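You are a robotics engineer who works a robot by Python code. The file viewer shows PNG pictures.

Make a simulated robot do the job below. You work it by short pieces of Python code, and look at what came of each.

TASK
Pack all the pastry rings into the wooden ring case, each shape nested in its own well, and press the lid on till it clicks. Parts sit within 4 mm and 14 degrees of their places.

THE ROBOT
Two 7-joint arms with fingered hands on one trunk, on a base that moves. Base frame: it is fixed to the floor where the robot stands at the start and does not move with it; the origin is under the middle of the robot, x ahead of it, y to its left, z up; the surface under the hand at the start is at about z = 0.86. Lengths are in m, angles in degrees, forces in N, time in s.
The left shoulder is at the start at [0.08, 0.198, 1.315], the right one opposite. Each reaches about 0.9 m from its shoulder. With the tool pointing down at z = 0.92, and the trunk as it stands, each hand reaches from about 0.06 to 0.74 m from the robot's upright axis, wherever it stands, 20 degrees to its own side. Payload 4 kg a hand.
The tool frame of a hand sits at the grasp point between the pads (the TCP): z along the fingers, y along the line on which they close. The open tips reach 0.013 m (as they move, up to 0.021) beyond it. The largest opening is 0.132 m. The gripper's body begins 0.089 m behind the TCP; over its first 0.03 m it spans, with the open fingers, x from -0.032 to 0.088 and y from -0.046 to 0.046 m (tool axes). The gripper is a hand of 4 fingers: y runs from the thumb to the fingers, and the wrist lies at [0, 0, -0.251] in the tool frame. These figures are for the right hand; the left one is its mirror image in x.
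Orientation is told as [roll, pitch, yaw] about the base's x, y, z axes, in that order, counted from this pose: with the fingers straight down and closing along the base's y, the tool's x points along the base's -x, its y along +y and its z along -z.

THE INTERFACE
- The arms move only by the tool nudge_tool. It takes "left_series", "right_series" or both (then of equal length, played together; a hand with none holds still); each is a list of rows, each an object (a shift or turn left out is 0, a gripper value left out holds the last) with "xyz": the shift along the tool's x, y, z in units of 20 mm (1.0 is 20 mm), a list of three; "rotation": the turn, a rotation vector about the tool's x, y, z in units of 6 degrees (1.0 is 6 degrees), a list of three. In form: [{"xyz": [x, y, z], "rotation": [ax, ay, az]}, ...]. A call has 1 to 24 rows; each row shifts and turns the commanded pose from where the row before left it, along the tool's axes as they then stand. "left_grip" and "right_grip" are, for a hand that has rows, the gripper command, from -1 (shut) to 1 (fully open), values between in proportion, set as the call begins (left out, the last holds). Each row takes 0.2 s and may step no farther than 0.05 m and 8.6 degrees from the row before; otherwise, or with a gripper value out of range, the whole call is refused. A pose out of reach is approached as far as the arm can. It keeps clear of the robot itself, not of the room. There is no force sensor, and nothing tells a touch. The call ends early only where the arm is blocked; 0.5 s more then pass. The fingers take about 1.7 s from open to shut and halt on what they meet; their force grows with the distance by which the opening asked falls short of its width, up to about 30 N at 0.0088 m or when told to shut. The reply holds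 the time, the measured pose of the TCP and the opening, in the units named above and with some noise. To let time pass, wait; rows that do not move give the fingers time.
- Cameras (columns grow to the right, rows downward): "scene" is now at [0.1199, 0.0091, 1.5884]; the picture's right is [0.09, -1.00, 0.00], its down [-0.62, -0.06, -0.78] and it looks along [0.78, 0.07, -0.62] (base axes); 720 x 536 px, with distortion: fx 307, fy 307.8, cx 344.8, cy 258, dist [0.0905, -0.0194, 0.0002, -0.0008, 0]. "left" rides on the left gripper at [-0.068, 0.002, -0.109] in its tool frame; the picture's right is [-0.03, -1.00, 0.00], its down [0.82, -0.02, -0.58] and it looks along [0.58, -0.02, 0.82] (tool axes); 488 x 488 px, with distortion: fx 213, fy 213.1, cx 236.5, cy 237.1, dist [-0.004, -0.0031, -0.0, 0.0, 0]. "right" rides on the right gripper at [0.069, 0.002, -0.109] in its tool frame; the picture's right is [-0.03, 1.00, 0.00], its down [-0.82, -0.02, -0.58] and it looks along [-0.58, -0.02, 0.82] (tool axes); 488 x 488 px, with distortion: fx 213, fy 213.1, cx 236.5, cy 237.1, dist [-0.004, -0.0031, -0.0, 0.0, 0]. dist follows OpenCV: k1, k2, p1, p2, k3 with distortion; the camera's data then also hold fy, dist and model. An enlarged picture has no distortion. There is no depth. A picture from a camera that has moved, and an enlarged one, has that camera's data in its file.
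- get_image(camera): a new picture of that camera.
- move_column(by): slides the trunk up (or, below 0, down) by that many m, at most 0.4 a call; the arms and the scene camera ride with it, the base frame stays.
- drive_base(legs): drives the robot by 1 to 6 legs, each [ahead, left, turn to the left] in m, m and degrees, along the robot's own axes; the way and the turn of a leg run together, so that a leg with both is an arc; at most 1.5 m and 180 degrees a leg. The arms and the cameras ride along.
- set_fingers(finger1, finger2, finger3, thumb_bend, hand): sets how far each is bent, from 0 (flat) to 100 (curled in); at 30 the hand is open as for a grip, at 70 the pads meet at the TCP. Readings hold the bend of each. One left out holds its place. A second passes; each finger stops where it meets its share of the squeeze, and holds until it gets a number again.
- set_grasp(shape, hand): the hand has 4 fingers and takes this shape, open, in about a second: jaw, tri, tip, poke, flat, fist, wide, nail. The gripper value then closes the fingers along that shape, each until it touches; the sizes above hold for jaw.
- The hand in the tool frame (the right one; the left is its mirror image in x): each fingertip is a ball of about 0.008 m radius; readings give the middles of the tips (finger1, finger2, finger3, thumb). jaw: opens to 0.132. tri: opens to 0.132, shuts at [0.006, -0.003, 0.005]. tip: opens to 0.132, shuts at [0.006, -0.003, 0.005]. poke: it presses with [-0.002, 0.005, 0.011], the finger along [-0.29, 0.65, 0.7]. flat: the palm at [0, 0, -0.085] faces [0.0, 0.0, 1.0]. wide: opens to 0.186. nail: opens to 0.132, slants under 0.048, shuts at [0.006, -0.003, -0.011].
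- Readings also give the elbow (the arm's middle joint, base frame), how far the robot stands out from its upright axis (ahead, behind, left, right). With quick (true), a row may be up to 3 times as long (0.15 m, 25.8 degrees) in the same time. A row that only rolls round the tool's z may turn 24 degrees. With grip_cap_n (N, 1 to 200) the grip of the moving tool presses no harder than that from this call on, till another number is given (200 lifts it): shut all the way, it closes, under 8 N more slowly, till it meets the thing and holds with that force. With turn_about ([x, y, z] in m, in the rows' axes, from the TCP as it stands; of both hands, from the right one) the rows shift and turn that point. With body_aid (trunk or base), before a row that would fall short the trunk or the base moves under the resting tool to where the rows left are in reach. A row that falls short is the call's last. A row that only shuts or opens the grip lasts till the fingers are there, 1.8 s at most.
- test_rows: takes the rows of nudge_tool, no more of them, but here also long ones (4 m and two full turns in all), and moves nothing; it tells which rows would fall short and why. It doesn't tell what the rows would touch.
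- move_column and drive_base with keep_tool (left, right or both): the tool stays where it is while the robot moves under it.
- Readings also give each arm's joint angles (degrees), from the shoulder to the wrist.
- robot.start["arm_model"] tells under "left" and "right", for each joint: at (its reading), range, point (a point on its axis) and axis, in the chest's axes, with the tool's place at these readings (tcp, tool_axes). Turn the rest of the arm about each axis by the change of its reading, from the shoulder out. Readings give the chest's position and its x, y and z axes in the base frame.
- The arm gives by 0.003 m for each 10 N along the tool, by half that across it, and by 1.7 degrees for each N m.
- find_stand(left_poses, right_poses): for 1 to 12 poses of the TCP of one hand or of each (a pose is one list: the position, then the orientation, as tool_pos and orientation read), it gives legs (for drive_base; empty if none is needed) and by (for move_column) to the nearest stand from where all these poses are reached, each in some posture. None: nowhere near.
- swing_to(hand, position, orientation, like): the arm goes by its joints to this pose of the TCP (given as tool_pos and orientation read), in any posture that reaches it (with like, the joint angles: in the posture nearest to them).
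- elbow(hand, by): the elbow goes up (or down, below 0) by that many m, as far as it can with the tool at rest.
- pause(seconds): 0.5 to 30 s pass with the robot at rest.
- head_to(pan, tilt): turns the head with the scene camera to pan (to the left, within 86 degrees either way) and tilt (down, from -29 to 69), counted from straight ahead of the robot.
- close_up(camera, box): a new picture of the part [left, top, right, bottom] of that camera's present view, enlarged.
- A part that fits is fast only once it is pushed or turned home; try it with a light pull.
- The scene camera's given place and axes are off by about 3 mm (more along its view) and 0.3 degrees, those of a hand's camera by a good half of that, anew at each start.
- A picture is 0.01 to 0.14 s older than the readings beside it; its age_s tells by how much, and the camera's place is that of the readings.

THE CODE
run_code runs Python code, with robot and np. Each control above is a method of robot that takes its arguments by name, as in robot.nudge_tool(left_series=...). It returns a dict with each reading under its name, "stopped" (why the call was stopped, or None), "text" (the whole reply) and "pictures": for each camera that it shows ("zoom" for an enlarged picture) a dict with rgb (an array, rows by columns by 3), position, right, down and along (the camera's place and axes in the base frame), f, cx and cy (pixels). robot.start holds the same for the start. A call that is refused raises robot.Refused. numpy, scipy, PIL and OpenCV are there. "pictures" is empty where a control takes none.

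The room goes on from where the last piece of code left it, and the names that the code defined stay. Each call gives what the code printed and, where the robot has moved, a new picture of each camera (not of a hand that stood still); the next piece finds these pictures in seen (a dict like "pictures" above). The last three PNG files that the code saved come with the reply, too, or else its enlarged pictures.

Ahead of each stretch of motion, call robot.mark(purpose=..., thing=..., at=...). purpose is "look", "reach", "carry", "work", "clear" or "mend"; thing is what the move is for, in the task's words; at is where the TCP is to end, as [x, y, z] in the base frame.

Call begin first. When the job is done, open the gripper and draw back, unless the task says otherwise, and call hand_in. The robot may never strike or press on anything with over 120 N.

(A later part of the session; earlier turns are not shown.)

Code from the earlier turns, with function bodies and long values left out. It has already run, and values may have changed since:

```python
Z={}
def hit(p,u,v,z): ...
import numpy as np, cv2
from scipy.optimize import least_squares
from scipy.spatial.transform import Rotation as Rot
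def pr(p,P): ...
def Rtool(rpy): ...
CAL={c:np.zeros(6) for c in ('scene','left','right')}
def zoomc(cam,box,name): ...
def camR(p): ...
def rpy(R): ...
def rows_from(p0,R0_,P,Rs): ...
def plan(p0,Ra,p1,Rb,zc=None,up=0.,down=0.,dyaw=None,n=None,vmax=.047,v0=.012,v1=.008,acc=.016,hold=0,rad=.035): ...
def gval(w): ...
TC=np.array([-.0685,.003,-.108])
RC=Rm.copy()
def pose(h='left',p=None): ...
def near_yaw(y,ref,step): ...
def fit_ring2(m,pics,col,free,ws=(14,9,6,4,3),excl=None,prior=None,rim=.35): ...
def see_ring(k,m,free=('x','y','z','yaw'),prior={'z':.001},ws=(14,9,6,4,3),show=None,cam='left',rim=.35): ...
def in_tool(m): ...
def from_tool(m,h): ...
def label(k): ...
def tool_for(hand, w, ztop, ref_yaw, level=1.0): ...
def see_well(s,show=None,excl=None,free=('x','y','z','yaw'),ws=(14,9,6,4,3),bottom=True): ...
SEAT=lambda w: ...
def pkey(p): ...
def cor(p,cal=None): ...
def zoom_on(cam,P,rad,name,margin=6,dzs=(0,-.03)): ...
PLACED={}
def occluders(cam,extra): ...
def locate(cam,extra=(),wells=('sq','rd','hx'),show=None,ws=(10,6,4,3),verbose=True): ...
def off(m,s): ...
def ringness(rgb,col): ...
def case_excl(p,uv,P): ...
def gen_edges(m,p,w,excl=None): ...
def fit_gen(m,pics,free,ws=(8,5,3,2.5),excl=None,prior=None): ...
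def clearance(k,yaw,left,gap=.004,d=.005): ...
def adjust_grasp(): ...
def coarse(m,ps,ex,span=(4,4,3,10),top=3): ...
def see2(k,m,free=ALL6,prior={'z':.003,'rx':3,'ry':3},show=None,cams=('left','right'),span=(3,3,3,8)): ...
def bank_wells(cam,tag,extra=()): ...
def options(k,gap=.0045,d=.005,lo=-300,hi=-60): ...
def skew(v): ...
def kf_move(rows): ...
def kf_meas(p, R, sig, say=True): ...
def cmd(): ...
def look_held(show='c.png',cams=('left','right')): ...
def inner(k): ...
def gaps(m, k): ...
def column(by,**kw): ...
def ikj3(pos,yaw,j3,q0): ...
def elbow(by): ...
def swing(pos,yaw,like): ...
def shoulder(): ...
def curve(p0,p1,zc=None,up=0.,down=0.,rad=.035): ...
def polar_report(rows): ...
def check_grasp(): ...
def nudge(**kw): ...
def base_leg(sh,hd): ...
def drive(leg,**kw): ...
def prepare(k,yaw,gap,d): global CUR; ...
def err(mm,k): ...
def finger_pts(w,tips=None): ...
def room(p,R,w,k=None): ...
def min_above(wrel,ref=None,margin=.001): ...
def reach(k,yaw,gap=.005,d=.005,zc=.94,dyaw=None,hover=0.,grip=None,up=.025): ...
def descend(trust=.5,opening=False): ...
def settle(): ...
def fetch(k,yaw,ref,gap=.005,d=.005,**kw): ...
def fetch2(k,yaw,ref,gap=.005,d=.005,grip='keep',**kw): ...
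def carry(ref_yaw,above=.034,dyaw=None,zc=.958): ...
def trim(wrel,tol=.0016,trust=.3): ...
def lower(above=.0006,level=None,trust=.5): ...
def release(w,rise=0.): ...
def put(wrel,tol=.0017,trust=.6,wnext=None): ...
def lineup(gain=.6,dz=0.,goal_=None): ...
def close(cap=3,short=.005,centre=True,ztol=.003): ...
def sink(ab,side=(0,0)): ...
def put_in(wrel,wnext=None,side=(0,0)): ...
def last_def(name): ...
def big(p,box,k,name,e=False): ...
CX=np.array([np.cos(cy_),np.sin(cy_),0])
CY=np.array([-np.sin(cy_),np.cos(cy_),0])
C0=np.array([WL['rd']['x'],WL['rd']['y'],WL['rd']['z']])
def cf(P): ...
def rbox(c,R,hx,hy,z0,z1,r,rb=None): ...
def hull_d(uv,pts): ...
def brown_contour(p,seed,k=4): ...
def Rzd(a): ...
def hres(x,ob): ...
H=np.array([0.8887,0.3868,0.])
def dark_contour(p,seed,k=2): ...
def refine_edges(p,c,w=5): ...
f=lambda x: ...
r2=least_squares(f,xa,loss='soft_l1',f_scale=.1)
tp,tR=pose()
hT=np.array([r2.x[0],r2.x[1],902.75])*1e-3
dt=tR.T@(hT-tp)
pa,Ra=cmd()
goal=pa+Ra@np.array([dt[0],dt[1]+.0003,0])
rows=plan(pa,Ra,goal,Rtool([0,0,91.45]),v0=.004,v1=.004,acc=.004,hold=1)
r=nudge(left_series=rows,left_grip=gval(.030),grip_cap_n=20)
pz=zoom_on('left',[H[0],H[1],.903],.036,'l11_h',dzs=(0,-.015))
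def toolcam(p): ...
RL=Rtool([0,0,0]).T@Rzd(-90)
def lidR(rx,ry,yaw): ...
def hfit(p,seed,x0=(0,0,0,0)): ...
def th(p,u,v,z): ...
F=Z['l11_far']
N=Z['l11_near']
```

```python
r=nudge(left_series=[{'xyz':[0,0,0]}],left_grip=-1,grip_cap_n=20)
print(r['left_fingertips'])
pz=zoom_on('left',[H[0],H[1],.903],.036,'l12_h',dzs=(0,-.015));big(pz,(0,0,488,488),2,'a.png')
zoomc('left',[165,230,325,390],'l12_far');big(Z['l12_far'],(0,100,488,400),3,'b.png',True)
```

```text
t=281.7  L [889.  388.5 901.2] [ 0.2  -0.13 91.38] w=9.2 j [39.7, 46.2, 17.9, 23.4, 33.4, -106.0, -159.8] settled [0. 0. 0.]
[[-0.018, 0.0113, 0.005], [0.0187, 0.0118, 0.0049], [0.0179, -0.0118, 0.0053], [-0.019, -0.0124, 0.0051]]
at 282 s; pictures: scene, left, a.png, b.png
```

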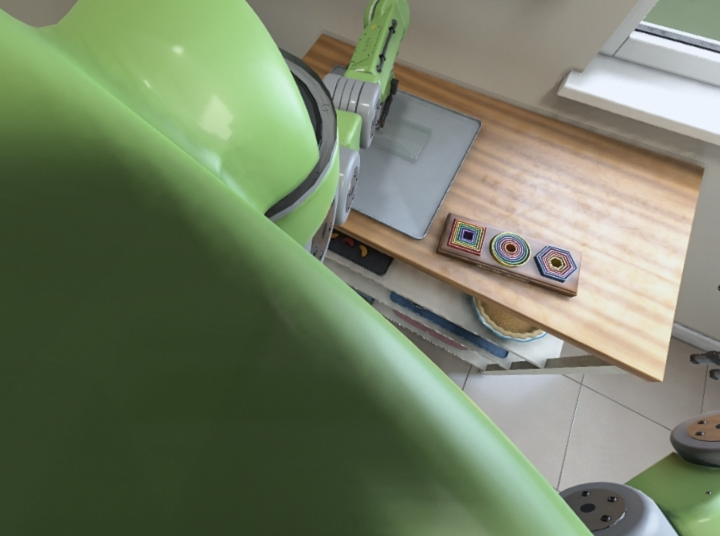

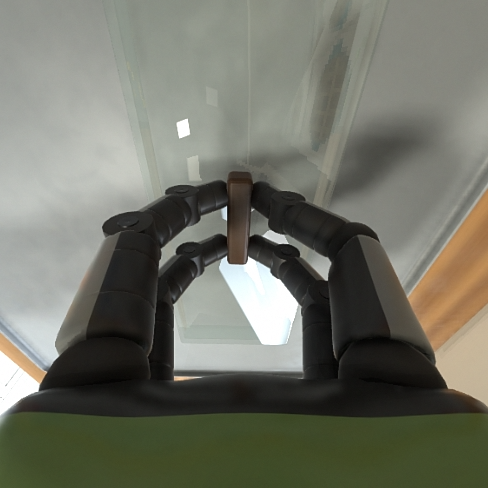

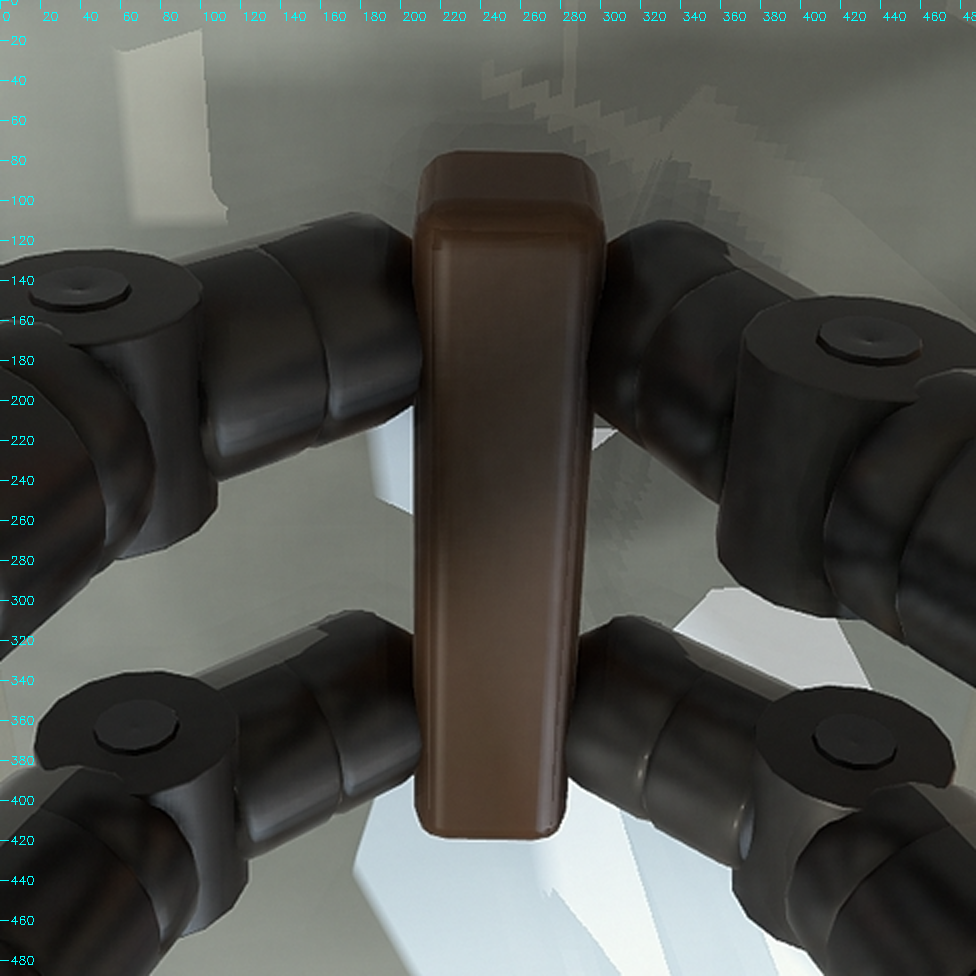

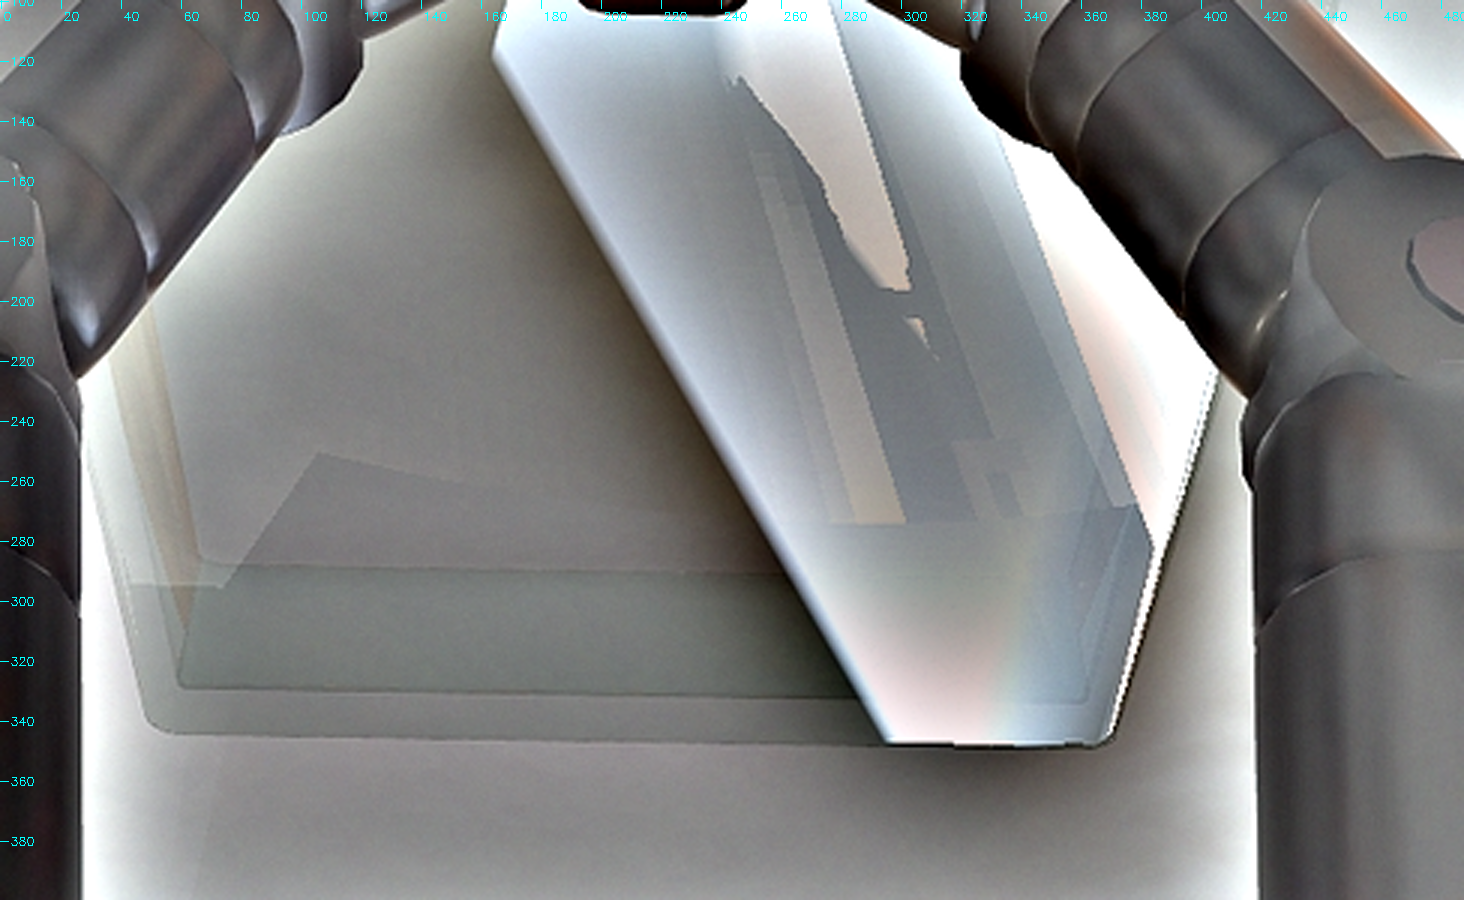

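```python
CASE=C0+CY*(-.0018)
pa,Ra=cmd();RCs=Rtool([0,0,99.457])
goal=np.array([CASE[0],CASE[1],.9315])-RCs@np.array([.0007,-.0001,0])
rows=plan(pa,Ra,goal,RCs,zc=.968,up=.03,down=.02,vmax=.04,v0=.008,v1=.005,acc=.011)
print(goal,len(rows),polar_report(rows))
t=robot.test_rows(left_series=rows+[{'xyz':[0,0,1.5]}]);print(t['text'])
assert t['text'].startswith('every row is in reach') and len(rows)<=24
robot.mark(purpose='carry',thing='lid',at=[float(CASE[0]),float(CASE[1]),0.92])
r=nudge(left_series=rows)
print(r['left_fingertips'])
zoomc('left',[165,230,325,390],'l13_far');zoomc('left',[90,0,390,300],'l13_near');zoomc('right',[160,195,245,280],'r13_end')
big(Z['l13_far'],(0,100,488,400),3,'a.png');big(Z['l13_near'],(0,0,488,300),3,'b.png');big(Z['r13_end'],(0,0,488,400),3,'c.png')
```

```text
[ 0.6985 -0.0868  0.9315] 18 0.59/40/915 0.59/40/939 0.58/38/962 0.57/34/968 0.56/30/968 0.54/26/968 0.53/22/968 0.52/18/968 0.51/14/968 0.50/9/968 0.50/5/968 0.50/0/968 0.49/-4/968 0.50/-9/968 0.50/-12/965 0.50/-15/956 0.50/-15/940 0.50/-15/931
every row is in reach
left fingertips at the last pose, as now bent (base frame): [[0.684, -0.071, 0.897], [0.69, -0.107, 0.897], [0.713, -0.103, 0.897], [0.707, -0.066, 0.897]]
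t=286.5  L [699.7 -86.9 932. ] [ 0.27 -0.17 99.47] w=9.1 j [-15.2, 7.9, 62.3, 28.7, 42.6, -122.7, -87.9] settled [0. 0. 0.]
[[-0.018, 0.0113, 0.005], [0.0187, 0.0118, 0.0049], [0.0179, -0.0118, 0.0053], [-0.0191, -0.0111, 0.0045]]
at 286 s; pictures: scene, left, a.png, b.png, c.png
```

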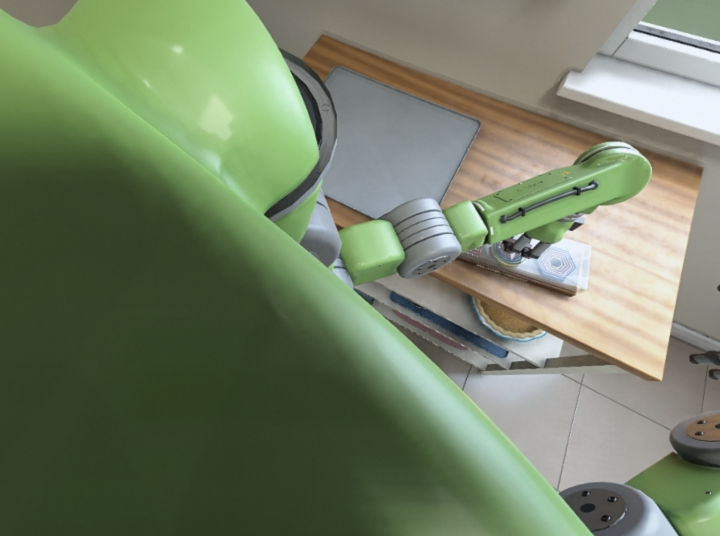

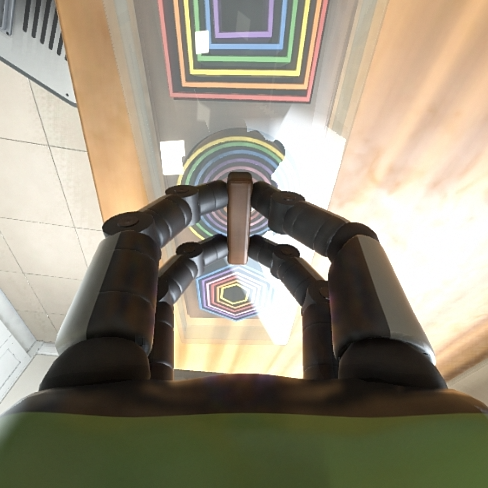

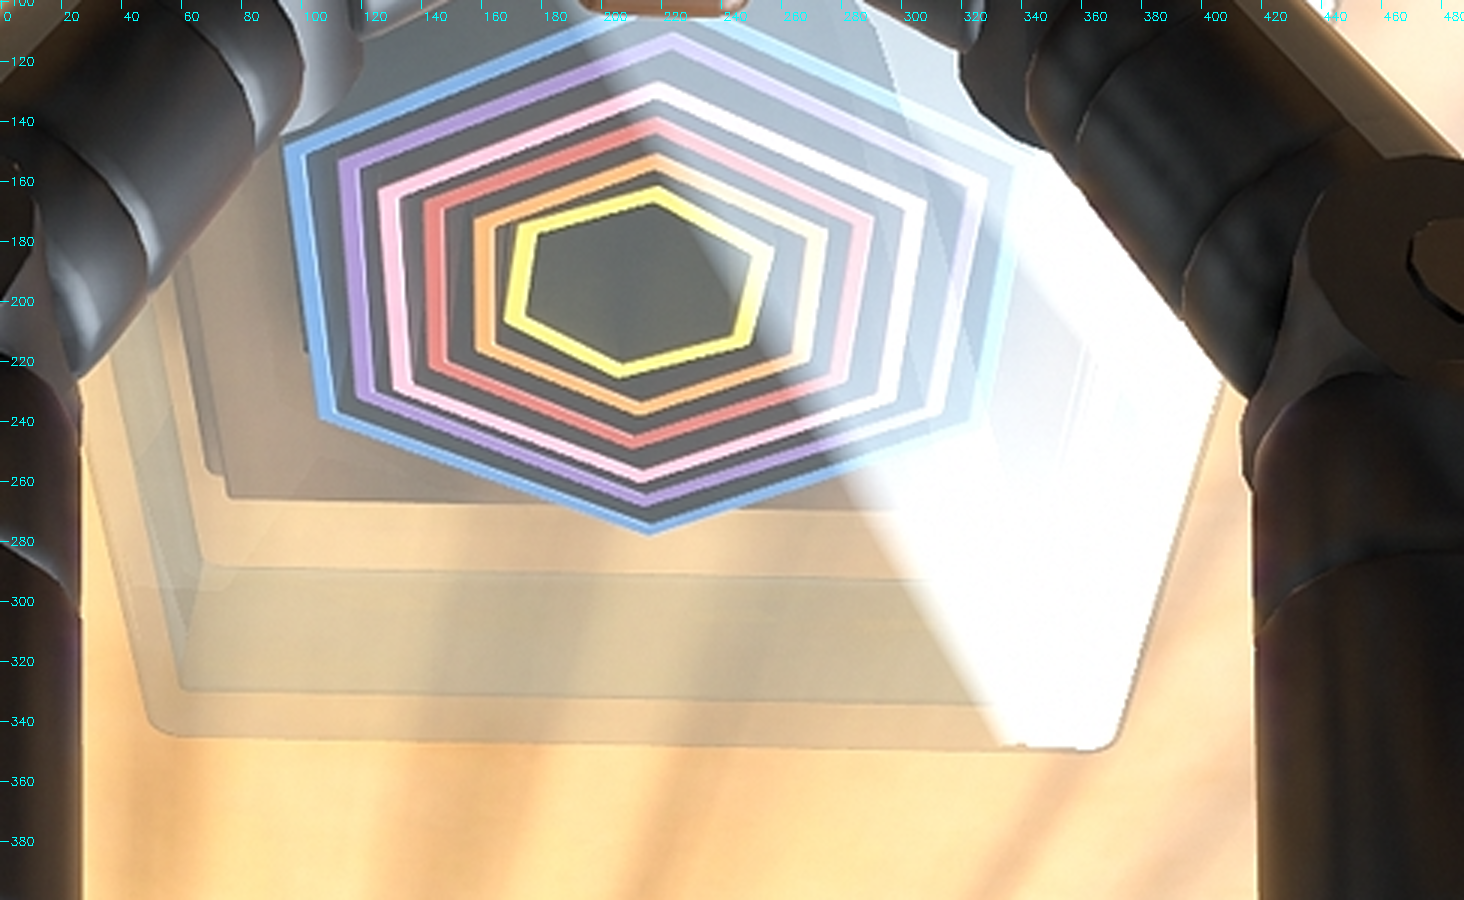

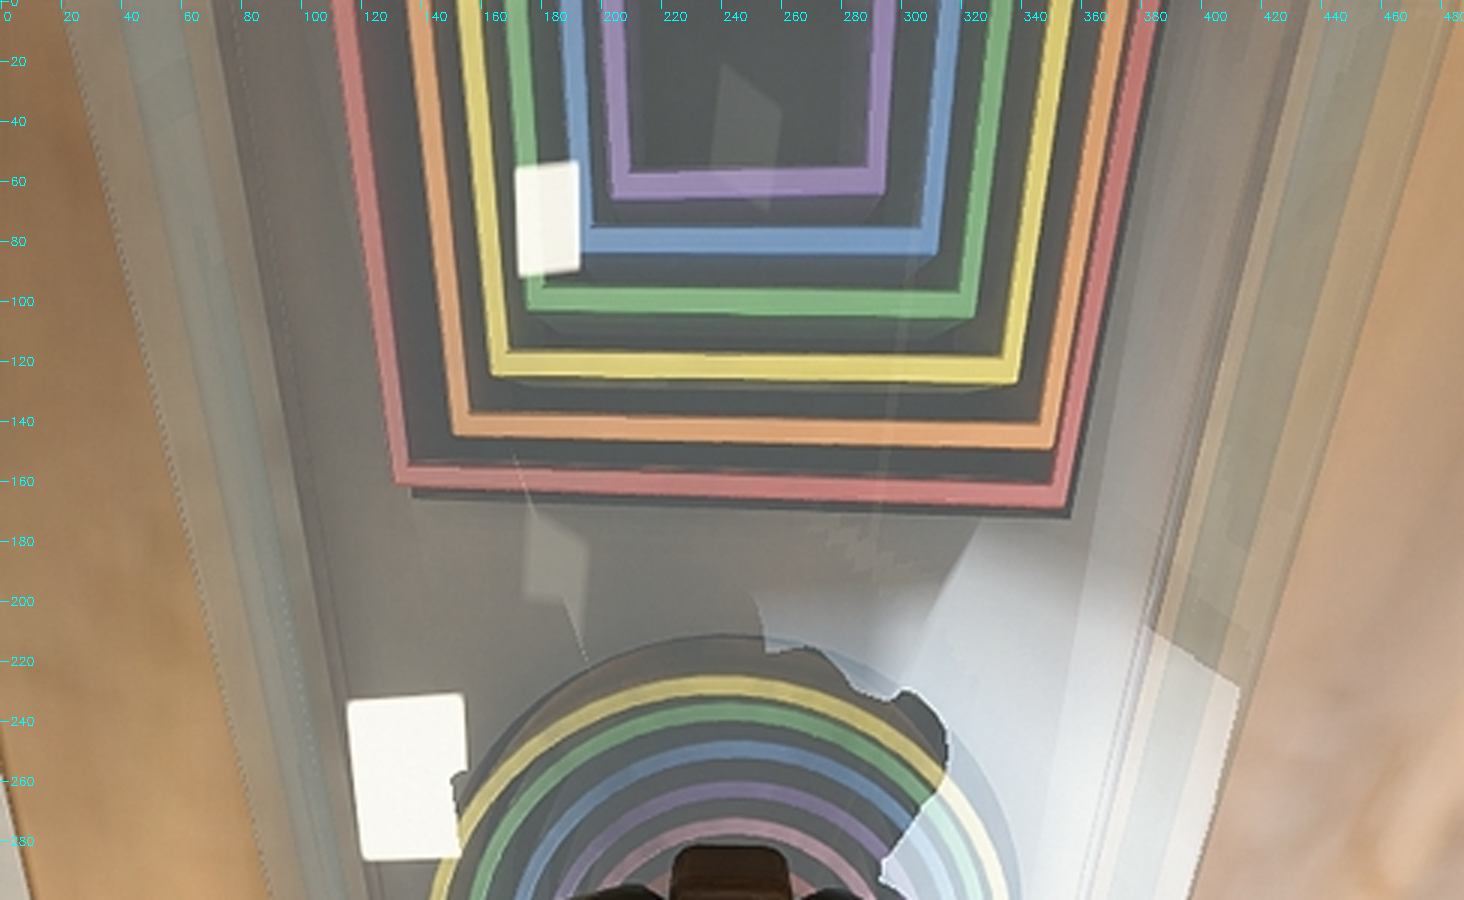

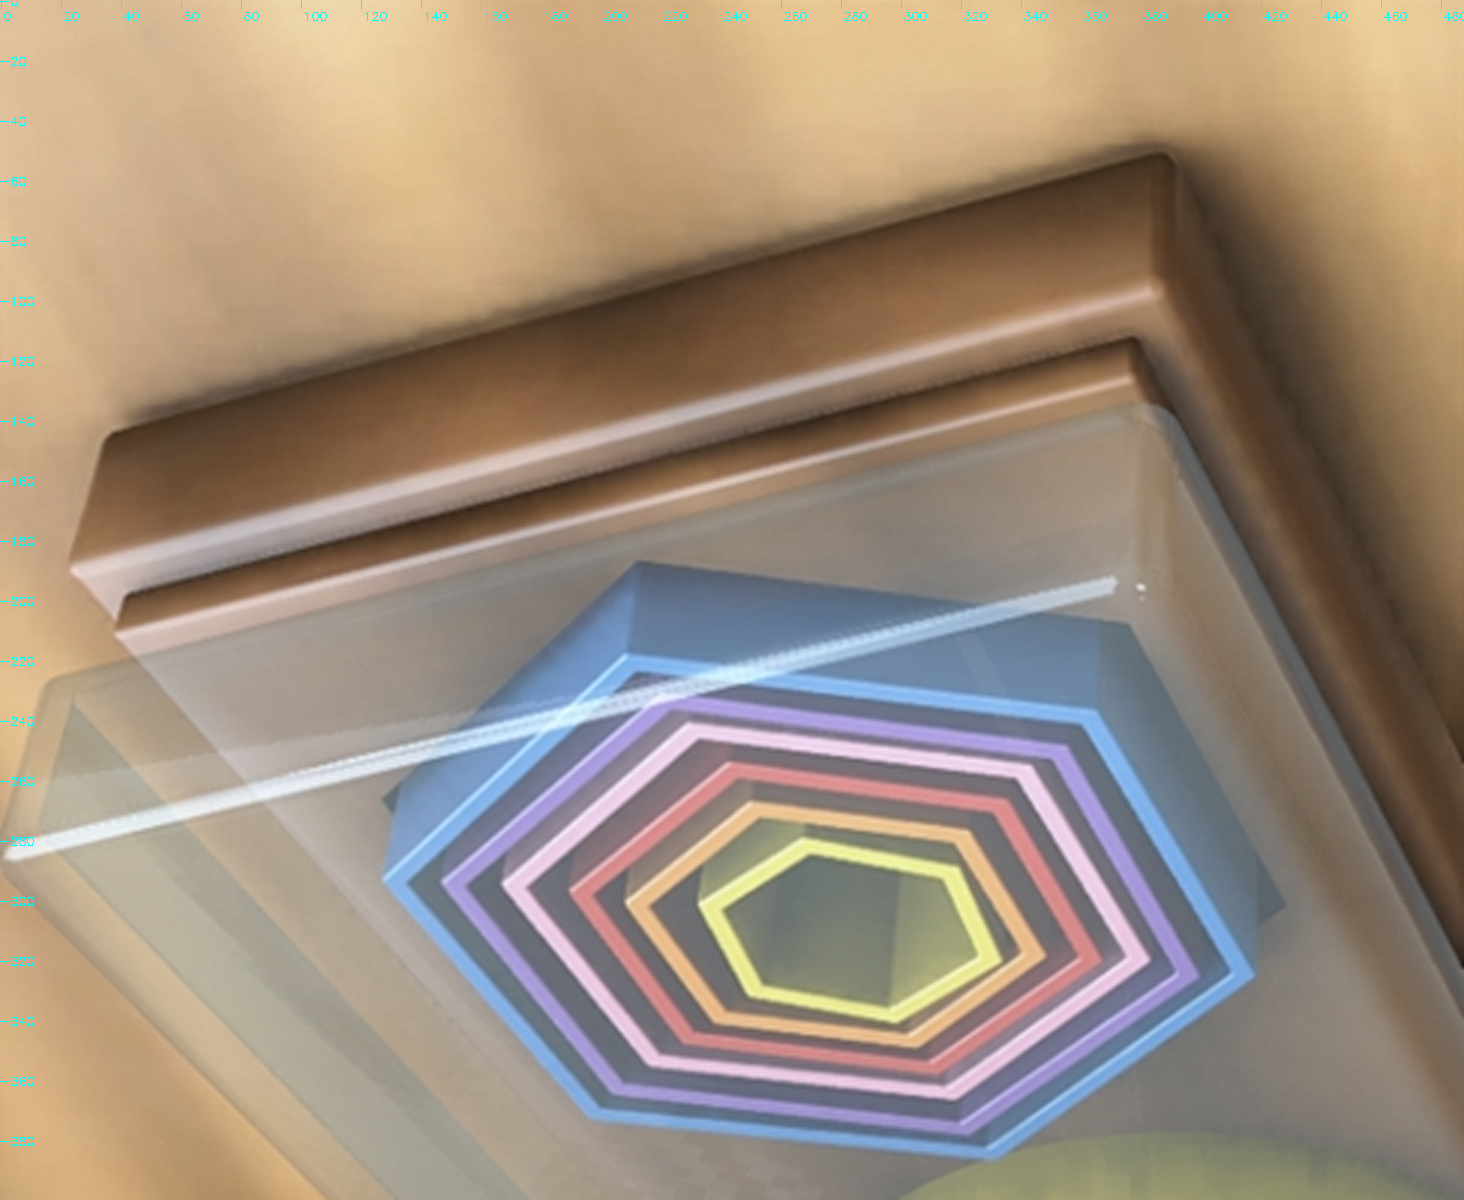

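```python
zoomc('right',[150,195,250,295],'r13_end2');zoomc('right',[205,250,290,335],'r13_sq');zoomc('scene',[480,205,600,295],'s13')
big(Z['r13_end2'],(0,0,488,488),2,'a.png');big(Z['r13_sq'],(0,0,488,488),2,'b.png');big(Z['s13'],(0,0,720,540),2,'c.png')
```

```text
at 286 s; pictures: a.png, b.png, c.png
```

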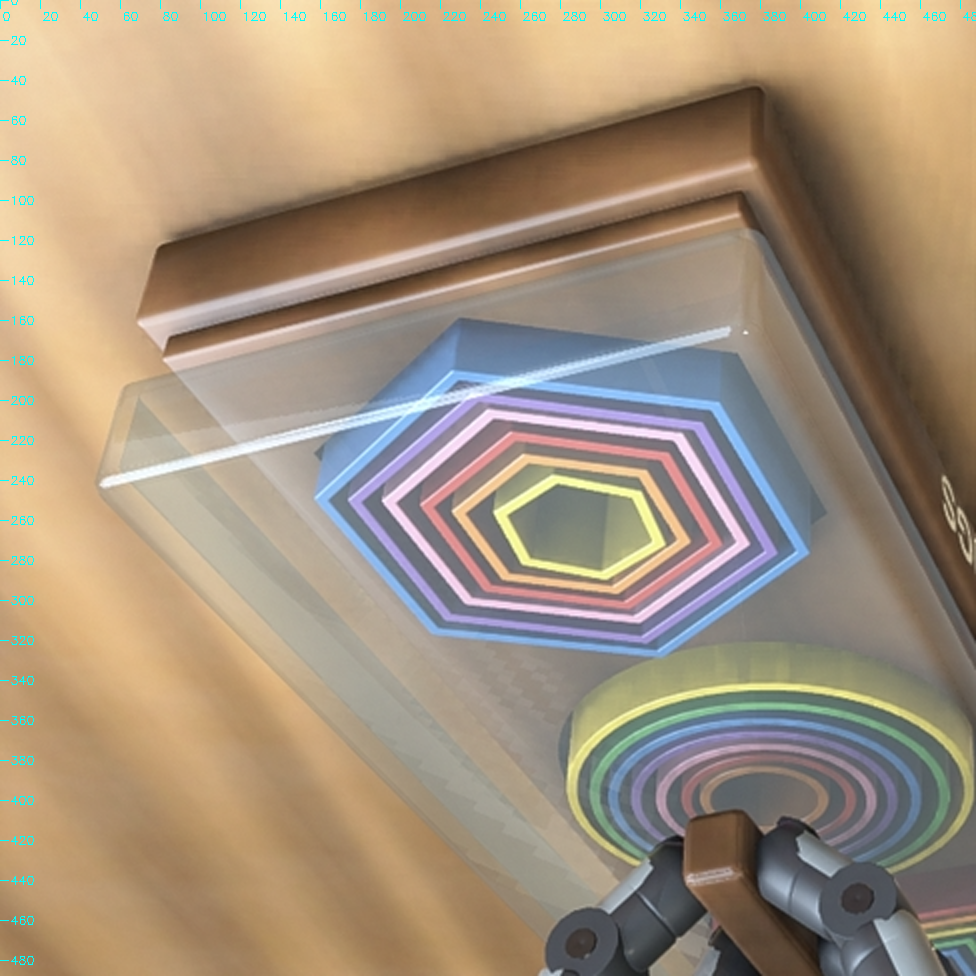

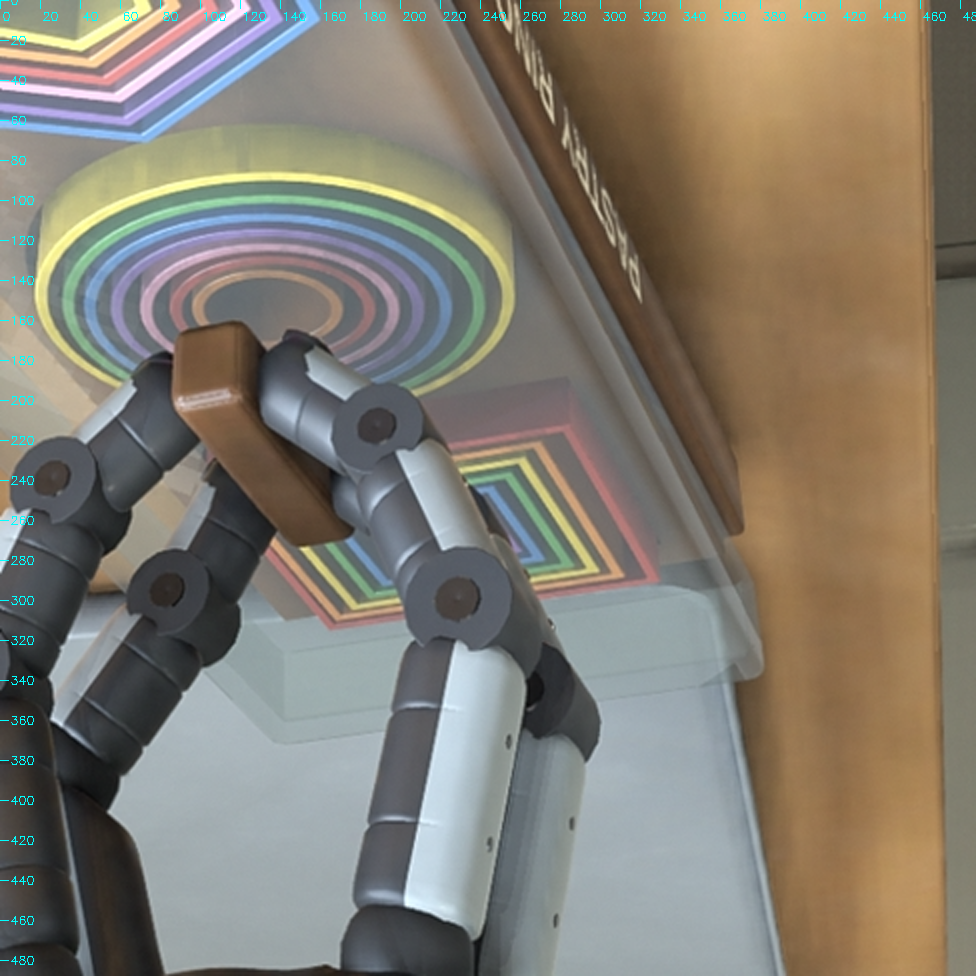

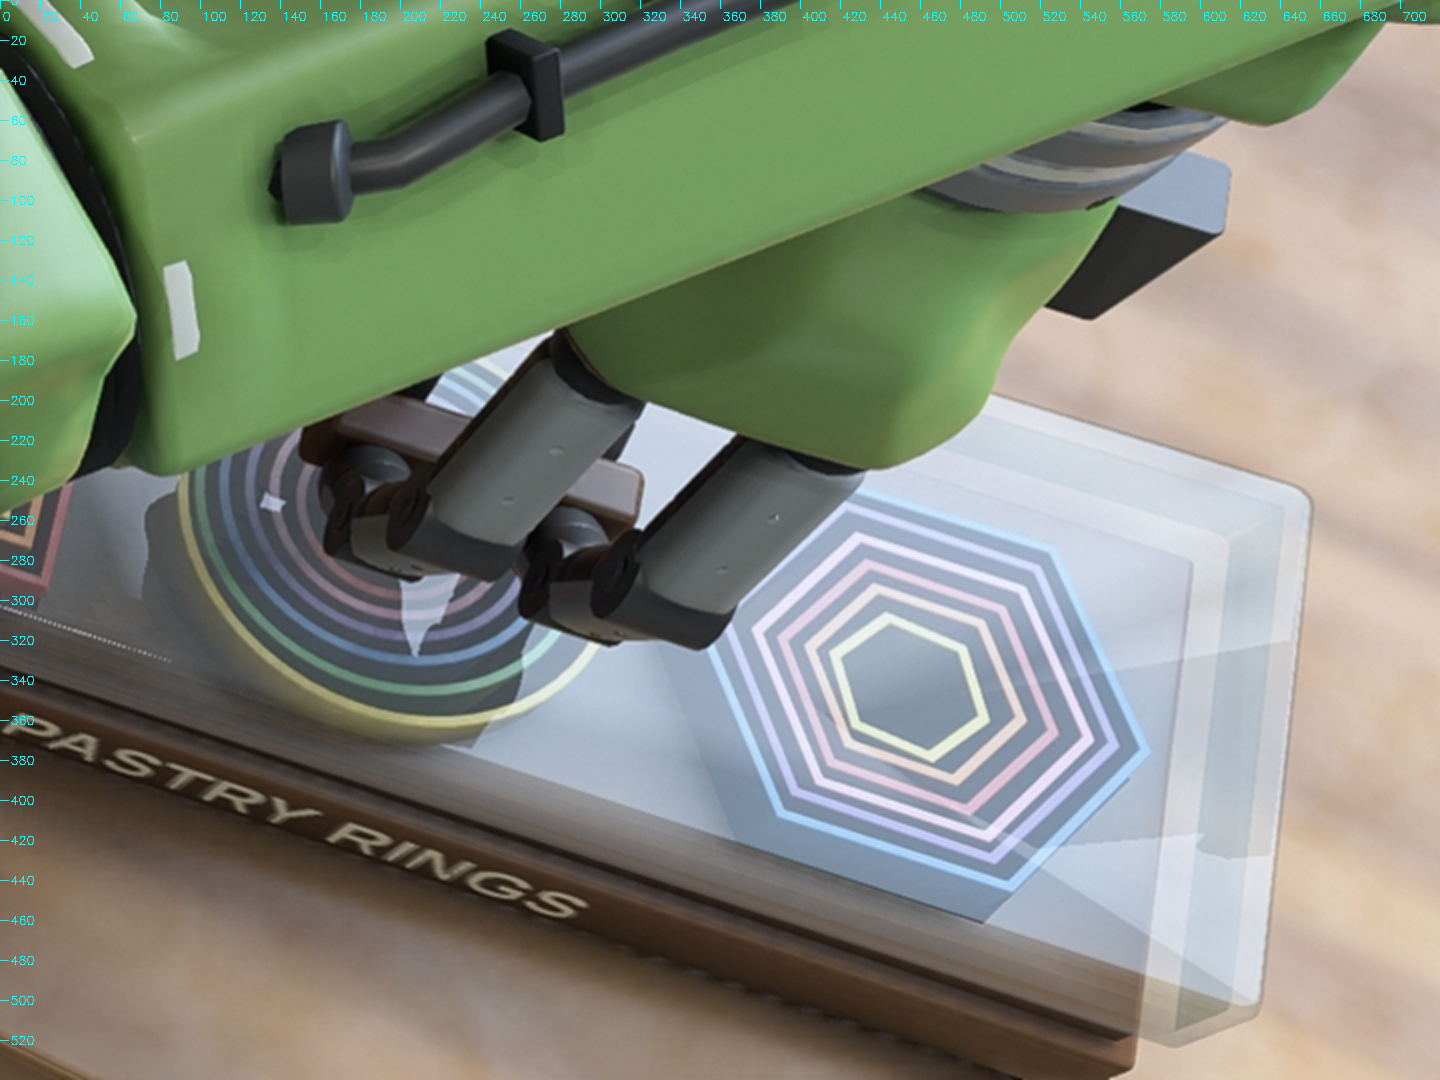

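```python
code='''
RCASE=np.c_[CX,CY,[0,0,1.]]
def W(q): return C0+(np.atleast_2d(q)*1e-3)@RCASE.T
def seg_refine(p,a,b,w=2.5,L=30):
    a=np.array(a,float);b=np.array(b,float);d=b-a;ln=np.linalg.norm(d);t=d/ln;n=np.array([t[1],-t[0]]);m=max(1,int(round(ln/L)));ss=np.arange(-w-3,w+3.01,.25);o=[]
    im=p['rgb'].astype(np.float32)
    for i in range(m):
        tt=np.linspace(i/m,(i+1)/m,40)*ln;Q=a+tt[:,None,None]*t+ss[None,:,None]*n
        v=cv2.remap(im,Q[...,0].astype(np.float32),Q[...,1].astype(np.float32),cv2.INTER_CUBIC,borderMode=cv2.BORDER_REPLICATE).mean(0)
        g=np.linalg.norm(v[6:]-v[:-6],axis=1);s=ss[3:-3];g[np.abs(s)>w]=0;j=np.argmax(g)
        if abs(s[j])<w-.2: o.append(a+(i+.5)/m*ln*t+s[j]*n)
    return np.array(o).reshape(-1,2)
def un(uv,k,y0=0): return np.array([(uv[0]+.5)/k-.5,(uv[1]+.5)/k-.5+y0])
def lid_pts(x,dims):
    R=RCASE@Rot.from_euler('xyz',x[3:6],degrees=True).as_matrix()
    return rbox(W([x[0],x[1]-1.8,x[2]])[0],R,dims[0]*1e-3,dims[1]*1e-3,0,dims[2]*1e-3,dims[3]*1e-3,dims[4]*1e-3)
def bundle(known,marks,sil,x0=(0,0,6,0,0,0),dims0=(57.3,159.5,22.5,2,2),dsig=(1,1,1,.7,.7),say=True):
    cams=sorted({p['cam'] for p,_,_ in known}|{p['cam'] for p,_ in sil});names=sorted({n for _,_,n in marks})
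    sig=np.array([1.5,1.5,1.5,.25,.25,.25]);base={c:[p for p,_,_ in known+marks if p['cam']==c][0] for c in cams}
    def unp(x):
        cal={c:CAL[c]+x[11+6*i:17+6*i] for i,c in enumerate(cams)};lm={n:x[11+6*len(cams)+3*i:][:3] for i,n in enumerate(names)};return cal,lm
    def f(x,parts=False):
        cal,lm=unp(x);P=lid_pts(x[:6],x[6:11]);r1=[];r2=[];r3=[]
        for p,uv,q in known: c=cor(p,cal);X=W(q);r1.append((pr(c,X)[0]-uv)/1.)
        for p,uv,n in marks: c=cor(p,cal);r2.append((pr(c,W(lm[n]))[0]-uv)/1.)
        for p,pts in sil:
            if len(pts):
                c=cor(p,cal);r3.append(hull_d(pr(c,P),pts)/1.2)
        r4=[(x[6:11]-dims0)/np.array(dsig),x[11:11+6*len(cams)]/np.tile(sig,len(cams))]+[(lm[n]-LM[n])/np.array([1,1,.4]) for n in names]
        if parts: return r1,r2,r3
        return np.concatenate(r1+r2+r3+r4)
    x=np.r_[x0,dims0,np.zeros(6*len(cams)),np.concatenate([LM[n] for n in names]) if names else []]
    r=least_squares(f,x,loss='soft_l1',f_scale=1.,diff_step=None,x_scale=1.)
    sd=np.sqrt(np.diag(np.linalg.inv(r.jac.T@r.jac)))
    print('lid in case: xyz',r.x[:3].round(2),'rot',r.x[3:6].round(2),'sd',sd[:6].round(2),'dims',r.x[6:11].round(2))
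    cal,lm=unp(r.x)
    if say:
        a,b,c=f(r.x,True);print('known',[v.round(1).tolist() for v in a]);print('marks',[v.round(1).tolist() for v in b]);print('sil',[v.round(1).tolist() for v in c]);print({k:(v-CAL[k]).round(2) for k,v in cal.items()})
    return r.x,cal,lm
'''
open('lib16.py','w').write(code);exec(code)
def corners(k):
    m=PLACED[k];n=m['n'];return m
print(PLACED['hx_blue'],PLACED['sq_red'])
```

```text
{'n': 6, 'x': np.float64(0.7163187674490362), 'y': np.float64(-0.1875935726479994), 'z': np.float64(0.8989010977502132), 'a': np.float64(0.03889846605443626), 'h': np.float64(0.029657512538603284), 't': np.float64(0.0021349229893586723), 'yaw': np.float64(-50.11787685187841), 'rms': 0.4685387427481292, 'cnt': 248, 'of': 259, 'rx': np.float64(-0.0953769873931327), 'ry': np.float64(0.04746865188698501)} {'n': 4, 'x': np.float64(0.6804132872722711), 'y': np.float64(0.013140074821216468), 'z': np.float64(0.8986490850972348), 'a': np.float64(0.03889846605443626), 'h': np.float64(0.029657512538603284), 't': np.float64(0.0021349229893586723), 'yaw': np.float64(-80.53269119253301), 'rms': 0.3497987177182993, 'cnt': 285, 'of': 296, 'rx': np.float64(0.10433271897853753), 'ry': np.float64(0.10802262067378818)}
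at 286 s; pictures: none, as the robot has not moved
```

```python
def corner(k,dirxy):
    m=PLACED[k];n=m['n'];rr=m['a']/np.cos(np.pi/n);c=cf([m['x'],m['y'],m['z']]).astype(float)
    an=np.radians(m['yaw']-9.457)+np.pi/n+np.arange(n)*2*np.pi/n;V=np.c_[np.cos(an),np.sin(an)]
    v=V[np.argmax(V@np.array(dirxy))];return np.r_[c[:2]+rr*v,9.8]
LM={'h-+':corner('hx_blue',(-.87,.5)),'h--':corner('hx_blue',(-.87,-.5)),'h0-':corner('hx_blue',(0,-1)),'h+-':corner('hx_blue',(.87,-.5)),'h++':corner('hx_blue',(.87,.5)),'h0+':corner('hx_blue',(0,1)),
    's--':corner('sq_red',(-1,-1)),'s+-':corner('sq_red',(1,-1)),'s-+':corner('sq_red',(-1,1)),'s++':corner('sq_red',(1,1))}
print({k:v.round(1) for k,v in LM.items()})
N,F,E,E2,Q,S=[Z[n] for n in ('l13_near','l13_far','r13_end','r13_end2','r13_sq','s13')]
known=[(N,un((412,497),3),(-41,60,0)),(N,un((1071,518),3),(41,60,0)),(F,un((226,498),3,100),(-53.1,-157.1,0)),(F,un((303,352),3,100),(-41,-126.8,0)),
 (E,un((382,800),3),(41,-126.8,0)),(E,un((1285,905),3),(-41,-79.4,0)),(E,un((639,561),3),(0,-150.4,0)),(E,un((1128,624),3),(-41,-126.8,0)),(E,un((115,635),3),(53.1,-157.1,0)),(E,un((1134,372),3),(-53.1,-157.1,0)),
 (S,un((1193,561),2),(53.1,-157.1,0)),(S,un((983,922),2),(-41,-126.8,0))]
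marks=[(N,un((394,484),3),'s--'),(N,un((1064,507),3),'s+-'),(F,un((282,146),3,100),'h-+'),(F,un((318,417),3,100),'h--'),(F,un((649,537),3,100),'h0-'),(F,un((975,431),3,100),'h+-'),
 (E,un((383,879),3),'h+-'),(E,un((627,653),3),'h0-'),(E,un((1094,710),3),'h--'),(E,un((1254,973),3),'h-+'),(E,un((995,1160),3),'h0+'),(E,un((592,1117),3),'h++'),
 (Q,un((571,426),2),'s--'),(Q,un((661,579),2),'s-+'),(Q,un((329,631),2),'s++'),
 (S,un((1150,753),2),'h0-'),(S,un((1014,893),2),'h--'),(S,un((777,816),2),'h-+'),(S,un((1053,550),2),'h+-')]
segs=[(N,3,0,(72,0),(275,895)),(N,3,0,(1458,15),(1188,895)),(F,3,100,(90,460),(146,710)),(F,3,100,(180,737),(990,746)),(F,3,100,(1220,385),(1117,732)),
 (E2,2,0,(135,383),(740,229)),(E2,2,0,(123,392),(99,480)),(E2,2,0,(105,500),(540,920)),(E2,2,0,(770,240),(970,650)),
 (Q,2,0,(440,0),(745,565)),(Q,2,0,(752,585),(763,660)),(Q,2,0,(290,743),(440,724)),(Q,2,0,(600,703),(750,679)),(Q,2,0,(205,675),(268,738)),
 (S,2,0,(1000,396),(1295,485)),(S,2,0,(1311,510),(1261,1000))]
sil=[(p,seg_refine(p,un(a,k,y0),un(b,k,y0),L=45)) for p,k,y0,a,b in segs]
xb,calb,lmb=bundle(known,marks,sil)
print(cf(pose()[0]),cf(cmd()[0]),rpy(cmd()[1]))
```

```text
{'h-+': array([   0.9, -103.4,    9.8]), 'h--': array([   0.9, -103.4,    9.8]), 'h0-': array([   0.9, -103.4,    9.8]), 'h+-': array([   0.9, -103.4,    9.8]), 'h++': array([   0.9, -103.4,    9.8]), 'h0+': array([   0.9, -103.4,    9.8]), 's--': array([ -1.6, 100.5,   9.8]), 's+-': array([ -1.6, 100.5,   9.8]), 's-+': array([ -1.6, 100.5,   9.8]), 's++': array([ -1.6, 100.5,   9.8])}
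lid in case: xyz [-0.4  -0.61  5.08] rot [-0.65  0.09  0.05] sd [0.23 0.9  0.71 0.19 0.27 0.1 ] dims [ 57.57 158.87  22.87   2.13   1.8 ]
known [[-0.5, 0.2], [0.8, 0.5], [0.0, 0.5], [-0.6, -0.0], [-0.6, 0.2], [1.3, 0.8], [-0.5, -0.9], [0.5, -1.0], [-0.8, 0.9], [0.2, 1.2], [-0.7, -0.6], [-0.2, 1.1]]
marks [[0.4, -0.0], [-0.4, -0.4], [0.5, 0.3], [0.2, 0.4], [-0.8, -0.5], [0.4, -0.5], [1.8, 0.2], [-0.4, 0.5], [0.2, -0.2], [0.0, 0.3], [-0.3, -0.5], [0.2, -1.2], [0.1, 1.6], [-0.7, -1.1], [0.3, -32.6], [0.0, 0.0], [-0.5, -0.8], [0.2, 0.2], [0.9, -0.1]]
sil [[0.2, 0.1, -0.1, -0.0, -0.2, 0.7], [0.4, 0.4, 0.4, 0.5, 0.5, -2.2, -1.0], [-0.7, -0.7], [0.3, 0.2, 0.3, 0.2, 0.0, -0.1], [-0.5, -0.4, -0.2], [0.1, 0.1, 0.3, 0.3, 0.3, -0.7, -0.9], [0.1], [1.6, 1.5, -1.1, -1.5, -1.6], [-0.1, 0.0, 0.1], [0.1, 0.3, 0.3, 0.3], [-0.3], [0.2, 0.4], [0.1, -1.6], [0.6], [0.2, 0.1, 0.0], [-0.1, 0.0, -0.1, -0.1, -0.2]]
{'left': array([-1.01, -1.5 ,  1.06, -0.24, -0.09, -0.19]), 'right': array([ 0.48,  2.09,  0.73,  0.45, -0.1 ,  0.1 ]), 'scene': array([ 0.04,  0.12, -0.17,  0.  ,  0.01, -0.04])}
[ 1.  -1.4 43.1] [-0.1 -1.2 42.7] [ 0.0343 -0.0182 99.4607]
at 286 s; pictures: none, as the robot has not moved
```

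```python
def corner(k,dirxy):
    m=PLACED[k];n=m['n'];rr=1000*m['a']/np.cos(np.pi/n);c=cf([m['x'],m['y'],m['z']]).astype(float)
    an=np.radians(m['yaw']-9.457)+np.pi/n+np.arange(n)*2*np.pi/n;V=np.c_[np.cos(an),np.sin(an)]
    v=V[np.argmax(V@np.array(dirxy))];return np.r_[c[:2]+rr*v,9.8]
LM={'h-+':corner('hx_blue',(-.87,.5)),'h--':corner('hx_blue',(-.87,-.5)),'h0-':corner('hx_blue',(0,-1)),'h+-':corner('hx_blue',(.87,-.5)),'h++':corner('hx_blue',(.87,.5)),'h0+':corner('hx_blue',(0,1)),
    's--':corner('sq_red',(-1,-1)),'s+-':corner('sq_red',(1,-1)),'s-+':corner('sq_red',(-1,1)),'s++':corner('sq_red',(1,1))}
print({k:v.round(1).tolist() for k,v in LM.items()})
xb,calb,lmb=bundle(known,marks,sil)
print({k:v.round(1).tolist() for k,v in lmb.items()})
q=cor(dict(N,cam='left'),calb);Rt_=camR(q)@RC.T;pt_=q['position']-Rt_@TC;print('tool',cf(pt_),rpy(Rt_))
Pl=lid_pts(xb[:6],xb[6:11]);print('lid bottom centre in tool',(Rt_.T@(W([xb[0],xb[1]-1.8,xb[2]])[0]-pt_)*1000).round(2))
```

```text
{'h-+': [-38.2, -81.2, 9.8], 'h--': [-37.8, -126.1, 9.8], 'h0-': [1.2, -148.3, 9.8], 'h+-': [40.0, -125.6, 9.8], 'h++': [39.6, -80.7, 9.8], 'h0+': [0.6, -58.5, 9.8], 's--': [-40.5, 61.6, 9.8], 's+-': [37.3, 61.6, 9.8], 's-+': [-40.5, 139.4, 9.8], 's++': [37.3, 139.4, 9.8]}
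lid in case: xyz [-0.42  0.17  5.7 ] rot [-0.39 -0.04  0.05] sd [0.18 0.76 0.68 0.13 0.26 0.08] dims [ 57.54 159.66  23.02   2.18   1.6 ]
known [[0.1, 0.3], [0.1, 0.4], [0.1, 0.6], [-0.4, -0.2], [-0.4, -0.3], [0.9, -0.1], [-0.4, -0.7], [0.3, -1.0], [-0.5, 1.0], [0.1, 1.9], [-1.1, -0.6], [-0.4, 1.1]]
marks [[-0.1, -0.1], [0.1, 0.0], [0.2, -0.0], [-0.0, 0.4], [-0.7, -0.5], [0.9, -0.5], [1.1, -0.3], [-0.6, 0.3], [0.3, -0.4], [0.1, 0.2], [0.1, -0.1], [-0.1, 0.1], [-0.1, -0.4], [0.1, 0.5], [0.1, -0.0], [0.2, 0.2], [-0.3, -0.4], [0.1, 0.3], [1.2, -0.4]]
sil [[0.1, -0.1, -0.2, -0.1, -0.3, 0.6], [0.3, 0.3, 0.4, 0.4, 0.4, -2.3, -1.0], [-0.5, -0.6], [0.4, 0.2, 0.3, 0.1, -0.0, -0.2], [-0.4, -0.3, -0.2], [0.1, 0.1, 0.3, 0.3, 0.3, -0.7, -0.9], [0.4], [1.6, 1.5, -1.0, -1.3, -1.4], [-0.0, 0.1, 0.2], [0.1, 0.3, 0.3, 0.3], [-0.1], [0.3, 0.5], [0.3, -1.4], [1.2], [0.0, 0.0, 0.0], [-0.2, 0.0, -0.0, -0.1, -0.1]]
{'left': array([-1.23, -0.54,  0.62, -0.02, -0.03, -0.14]), 'right': array([ 0.15, -0.39,  0.06,  0.05, -0.03,  0.1 ]), 'scene': array([-0.09,  0.17, -0.35,  0.02,  0.01, -0.01])}
{'h++': [39.3, -80.7, 9.7], 'h+-': [39.3, -125.6, 9.8], 'h-+': [-37.9, -81.3, 9.8], 'h--': [-37.5, -126.2, 9.8], 'h0+': [0.8, -58.5, 9.8], 'h0-': [1.3, -148.1, 9.8], 's++': [37.5, 139.4, 9.8], 's+-': [37.1, 61.6, 9.8], 's-+': [-40.5, 138.9, 9.6], 's--': [-40.4, 61.8, 10.0]}
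tool [-0.3 -1.4 42.3] [ 0.3796 -0.142  99.5664]
lid bottom centre in tool [ 0.35 -0.1  36.6 ]
at 286 s; pictures: none, as the robot has not moved
```

```python
pa,Ra=cmd()
dz=[.0028,.0028,.002,.0014]
P=[pa+CX*.00025+[0,0,-s] for s in np.cumsum(dz)]
rows=rows_from(pa,Ra,P,[Ra]*len(P))
robot.mark(purpose='carry',thing='lid',at=[float(v) for v in P[-1].round(4)])
r=nudge(left_series=rows)
print(r['left_fingertips'])
def shots(t):
    zoomc('left',[165,230,325,390],'l%s_far'%t);zoomc('left',[90,0,390,300],'l%s_near'%t);zoomc('right',[160,195,245,280],'r%s_end'%t)
    zoomc('right',[150,195,250,295],'r%s_end2'%t);zoomc('right',[205,250,290,335],'r%s_sq'%t);zoomc('scene',[480,205,600,295],'s%s'%t)
shots(14)
big(Z['l14_far'],(0,100,488,400),3,'a.png');big(Z['r14_sq'],(0,0,488,488),2,'b.png');big(Z['r14_end'],(0,0,488,400),3,'c.png')
```

```text
t=287.7  L [700.3 -86.  922.8] [ 0.25 -0.09 99.55] w=9.2 j [-15.0, 8.2, 60.2, 29.8, 42.0, -121.8, -88.6] settled [0. 0. 0.]
[[-0.018, 0.0113, 0.005], [0.0187, 0.0118, 0.0049], [0.0179, -0.0118, 0.0053], [-0.0197, -0.0124, 0.005]]
at 288 s; pictures: scene, left, a.png, b.png, c.png
```

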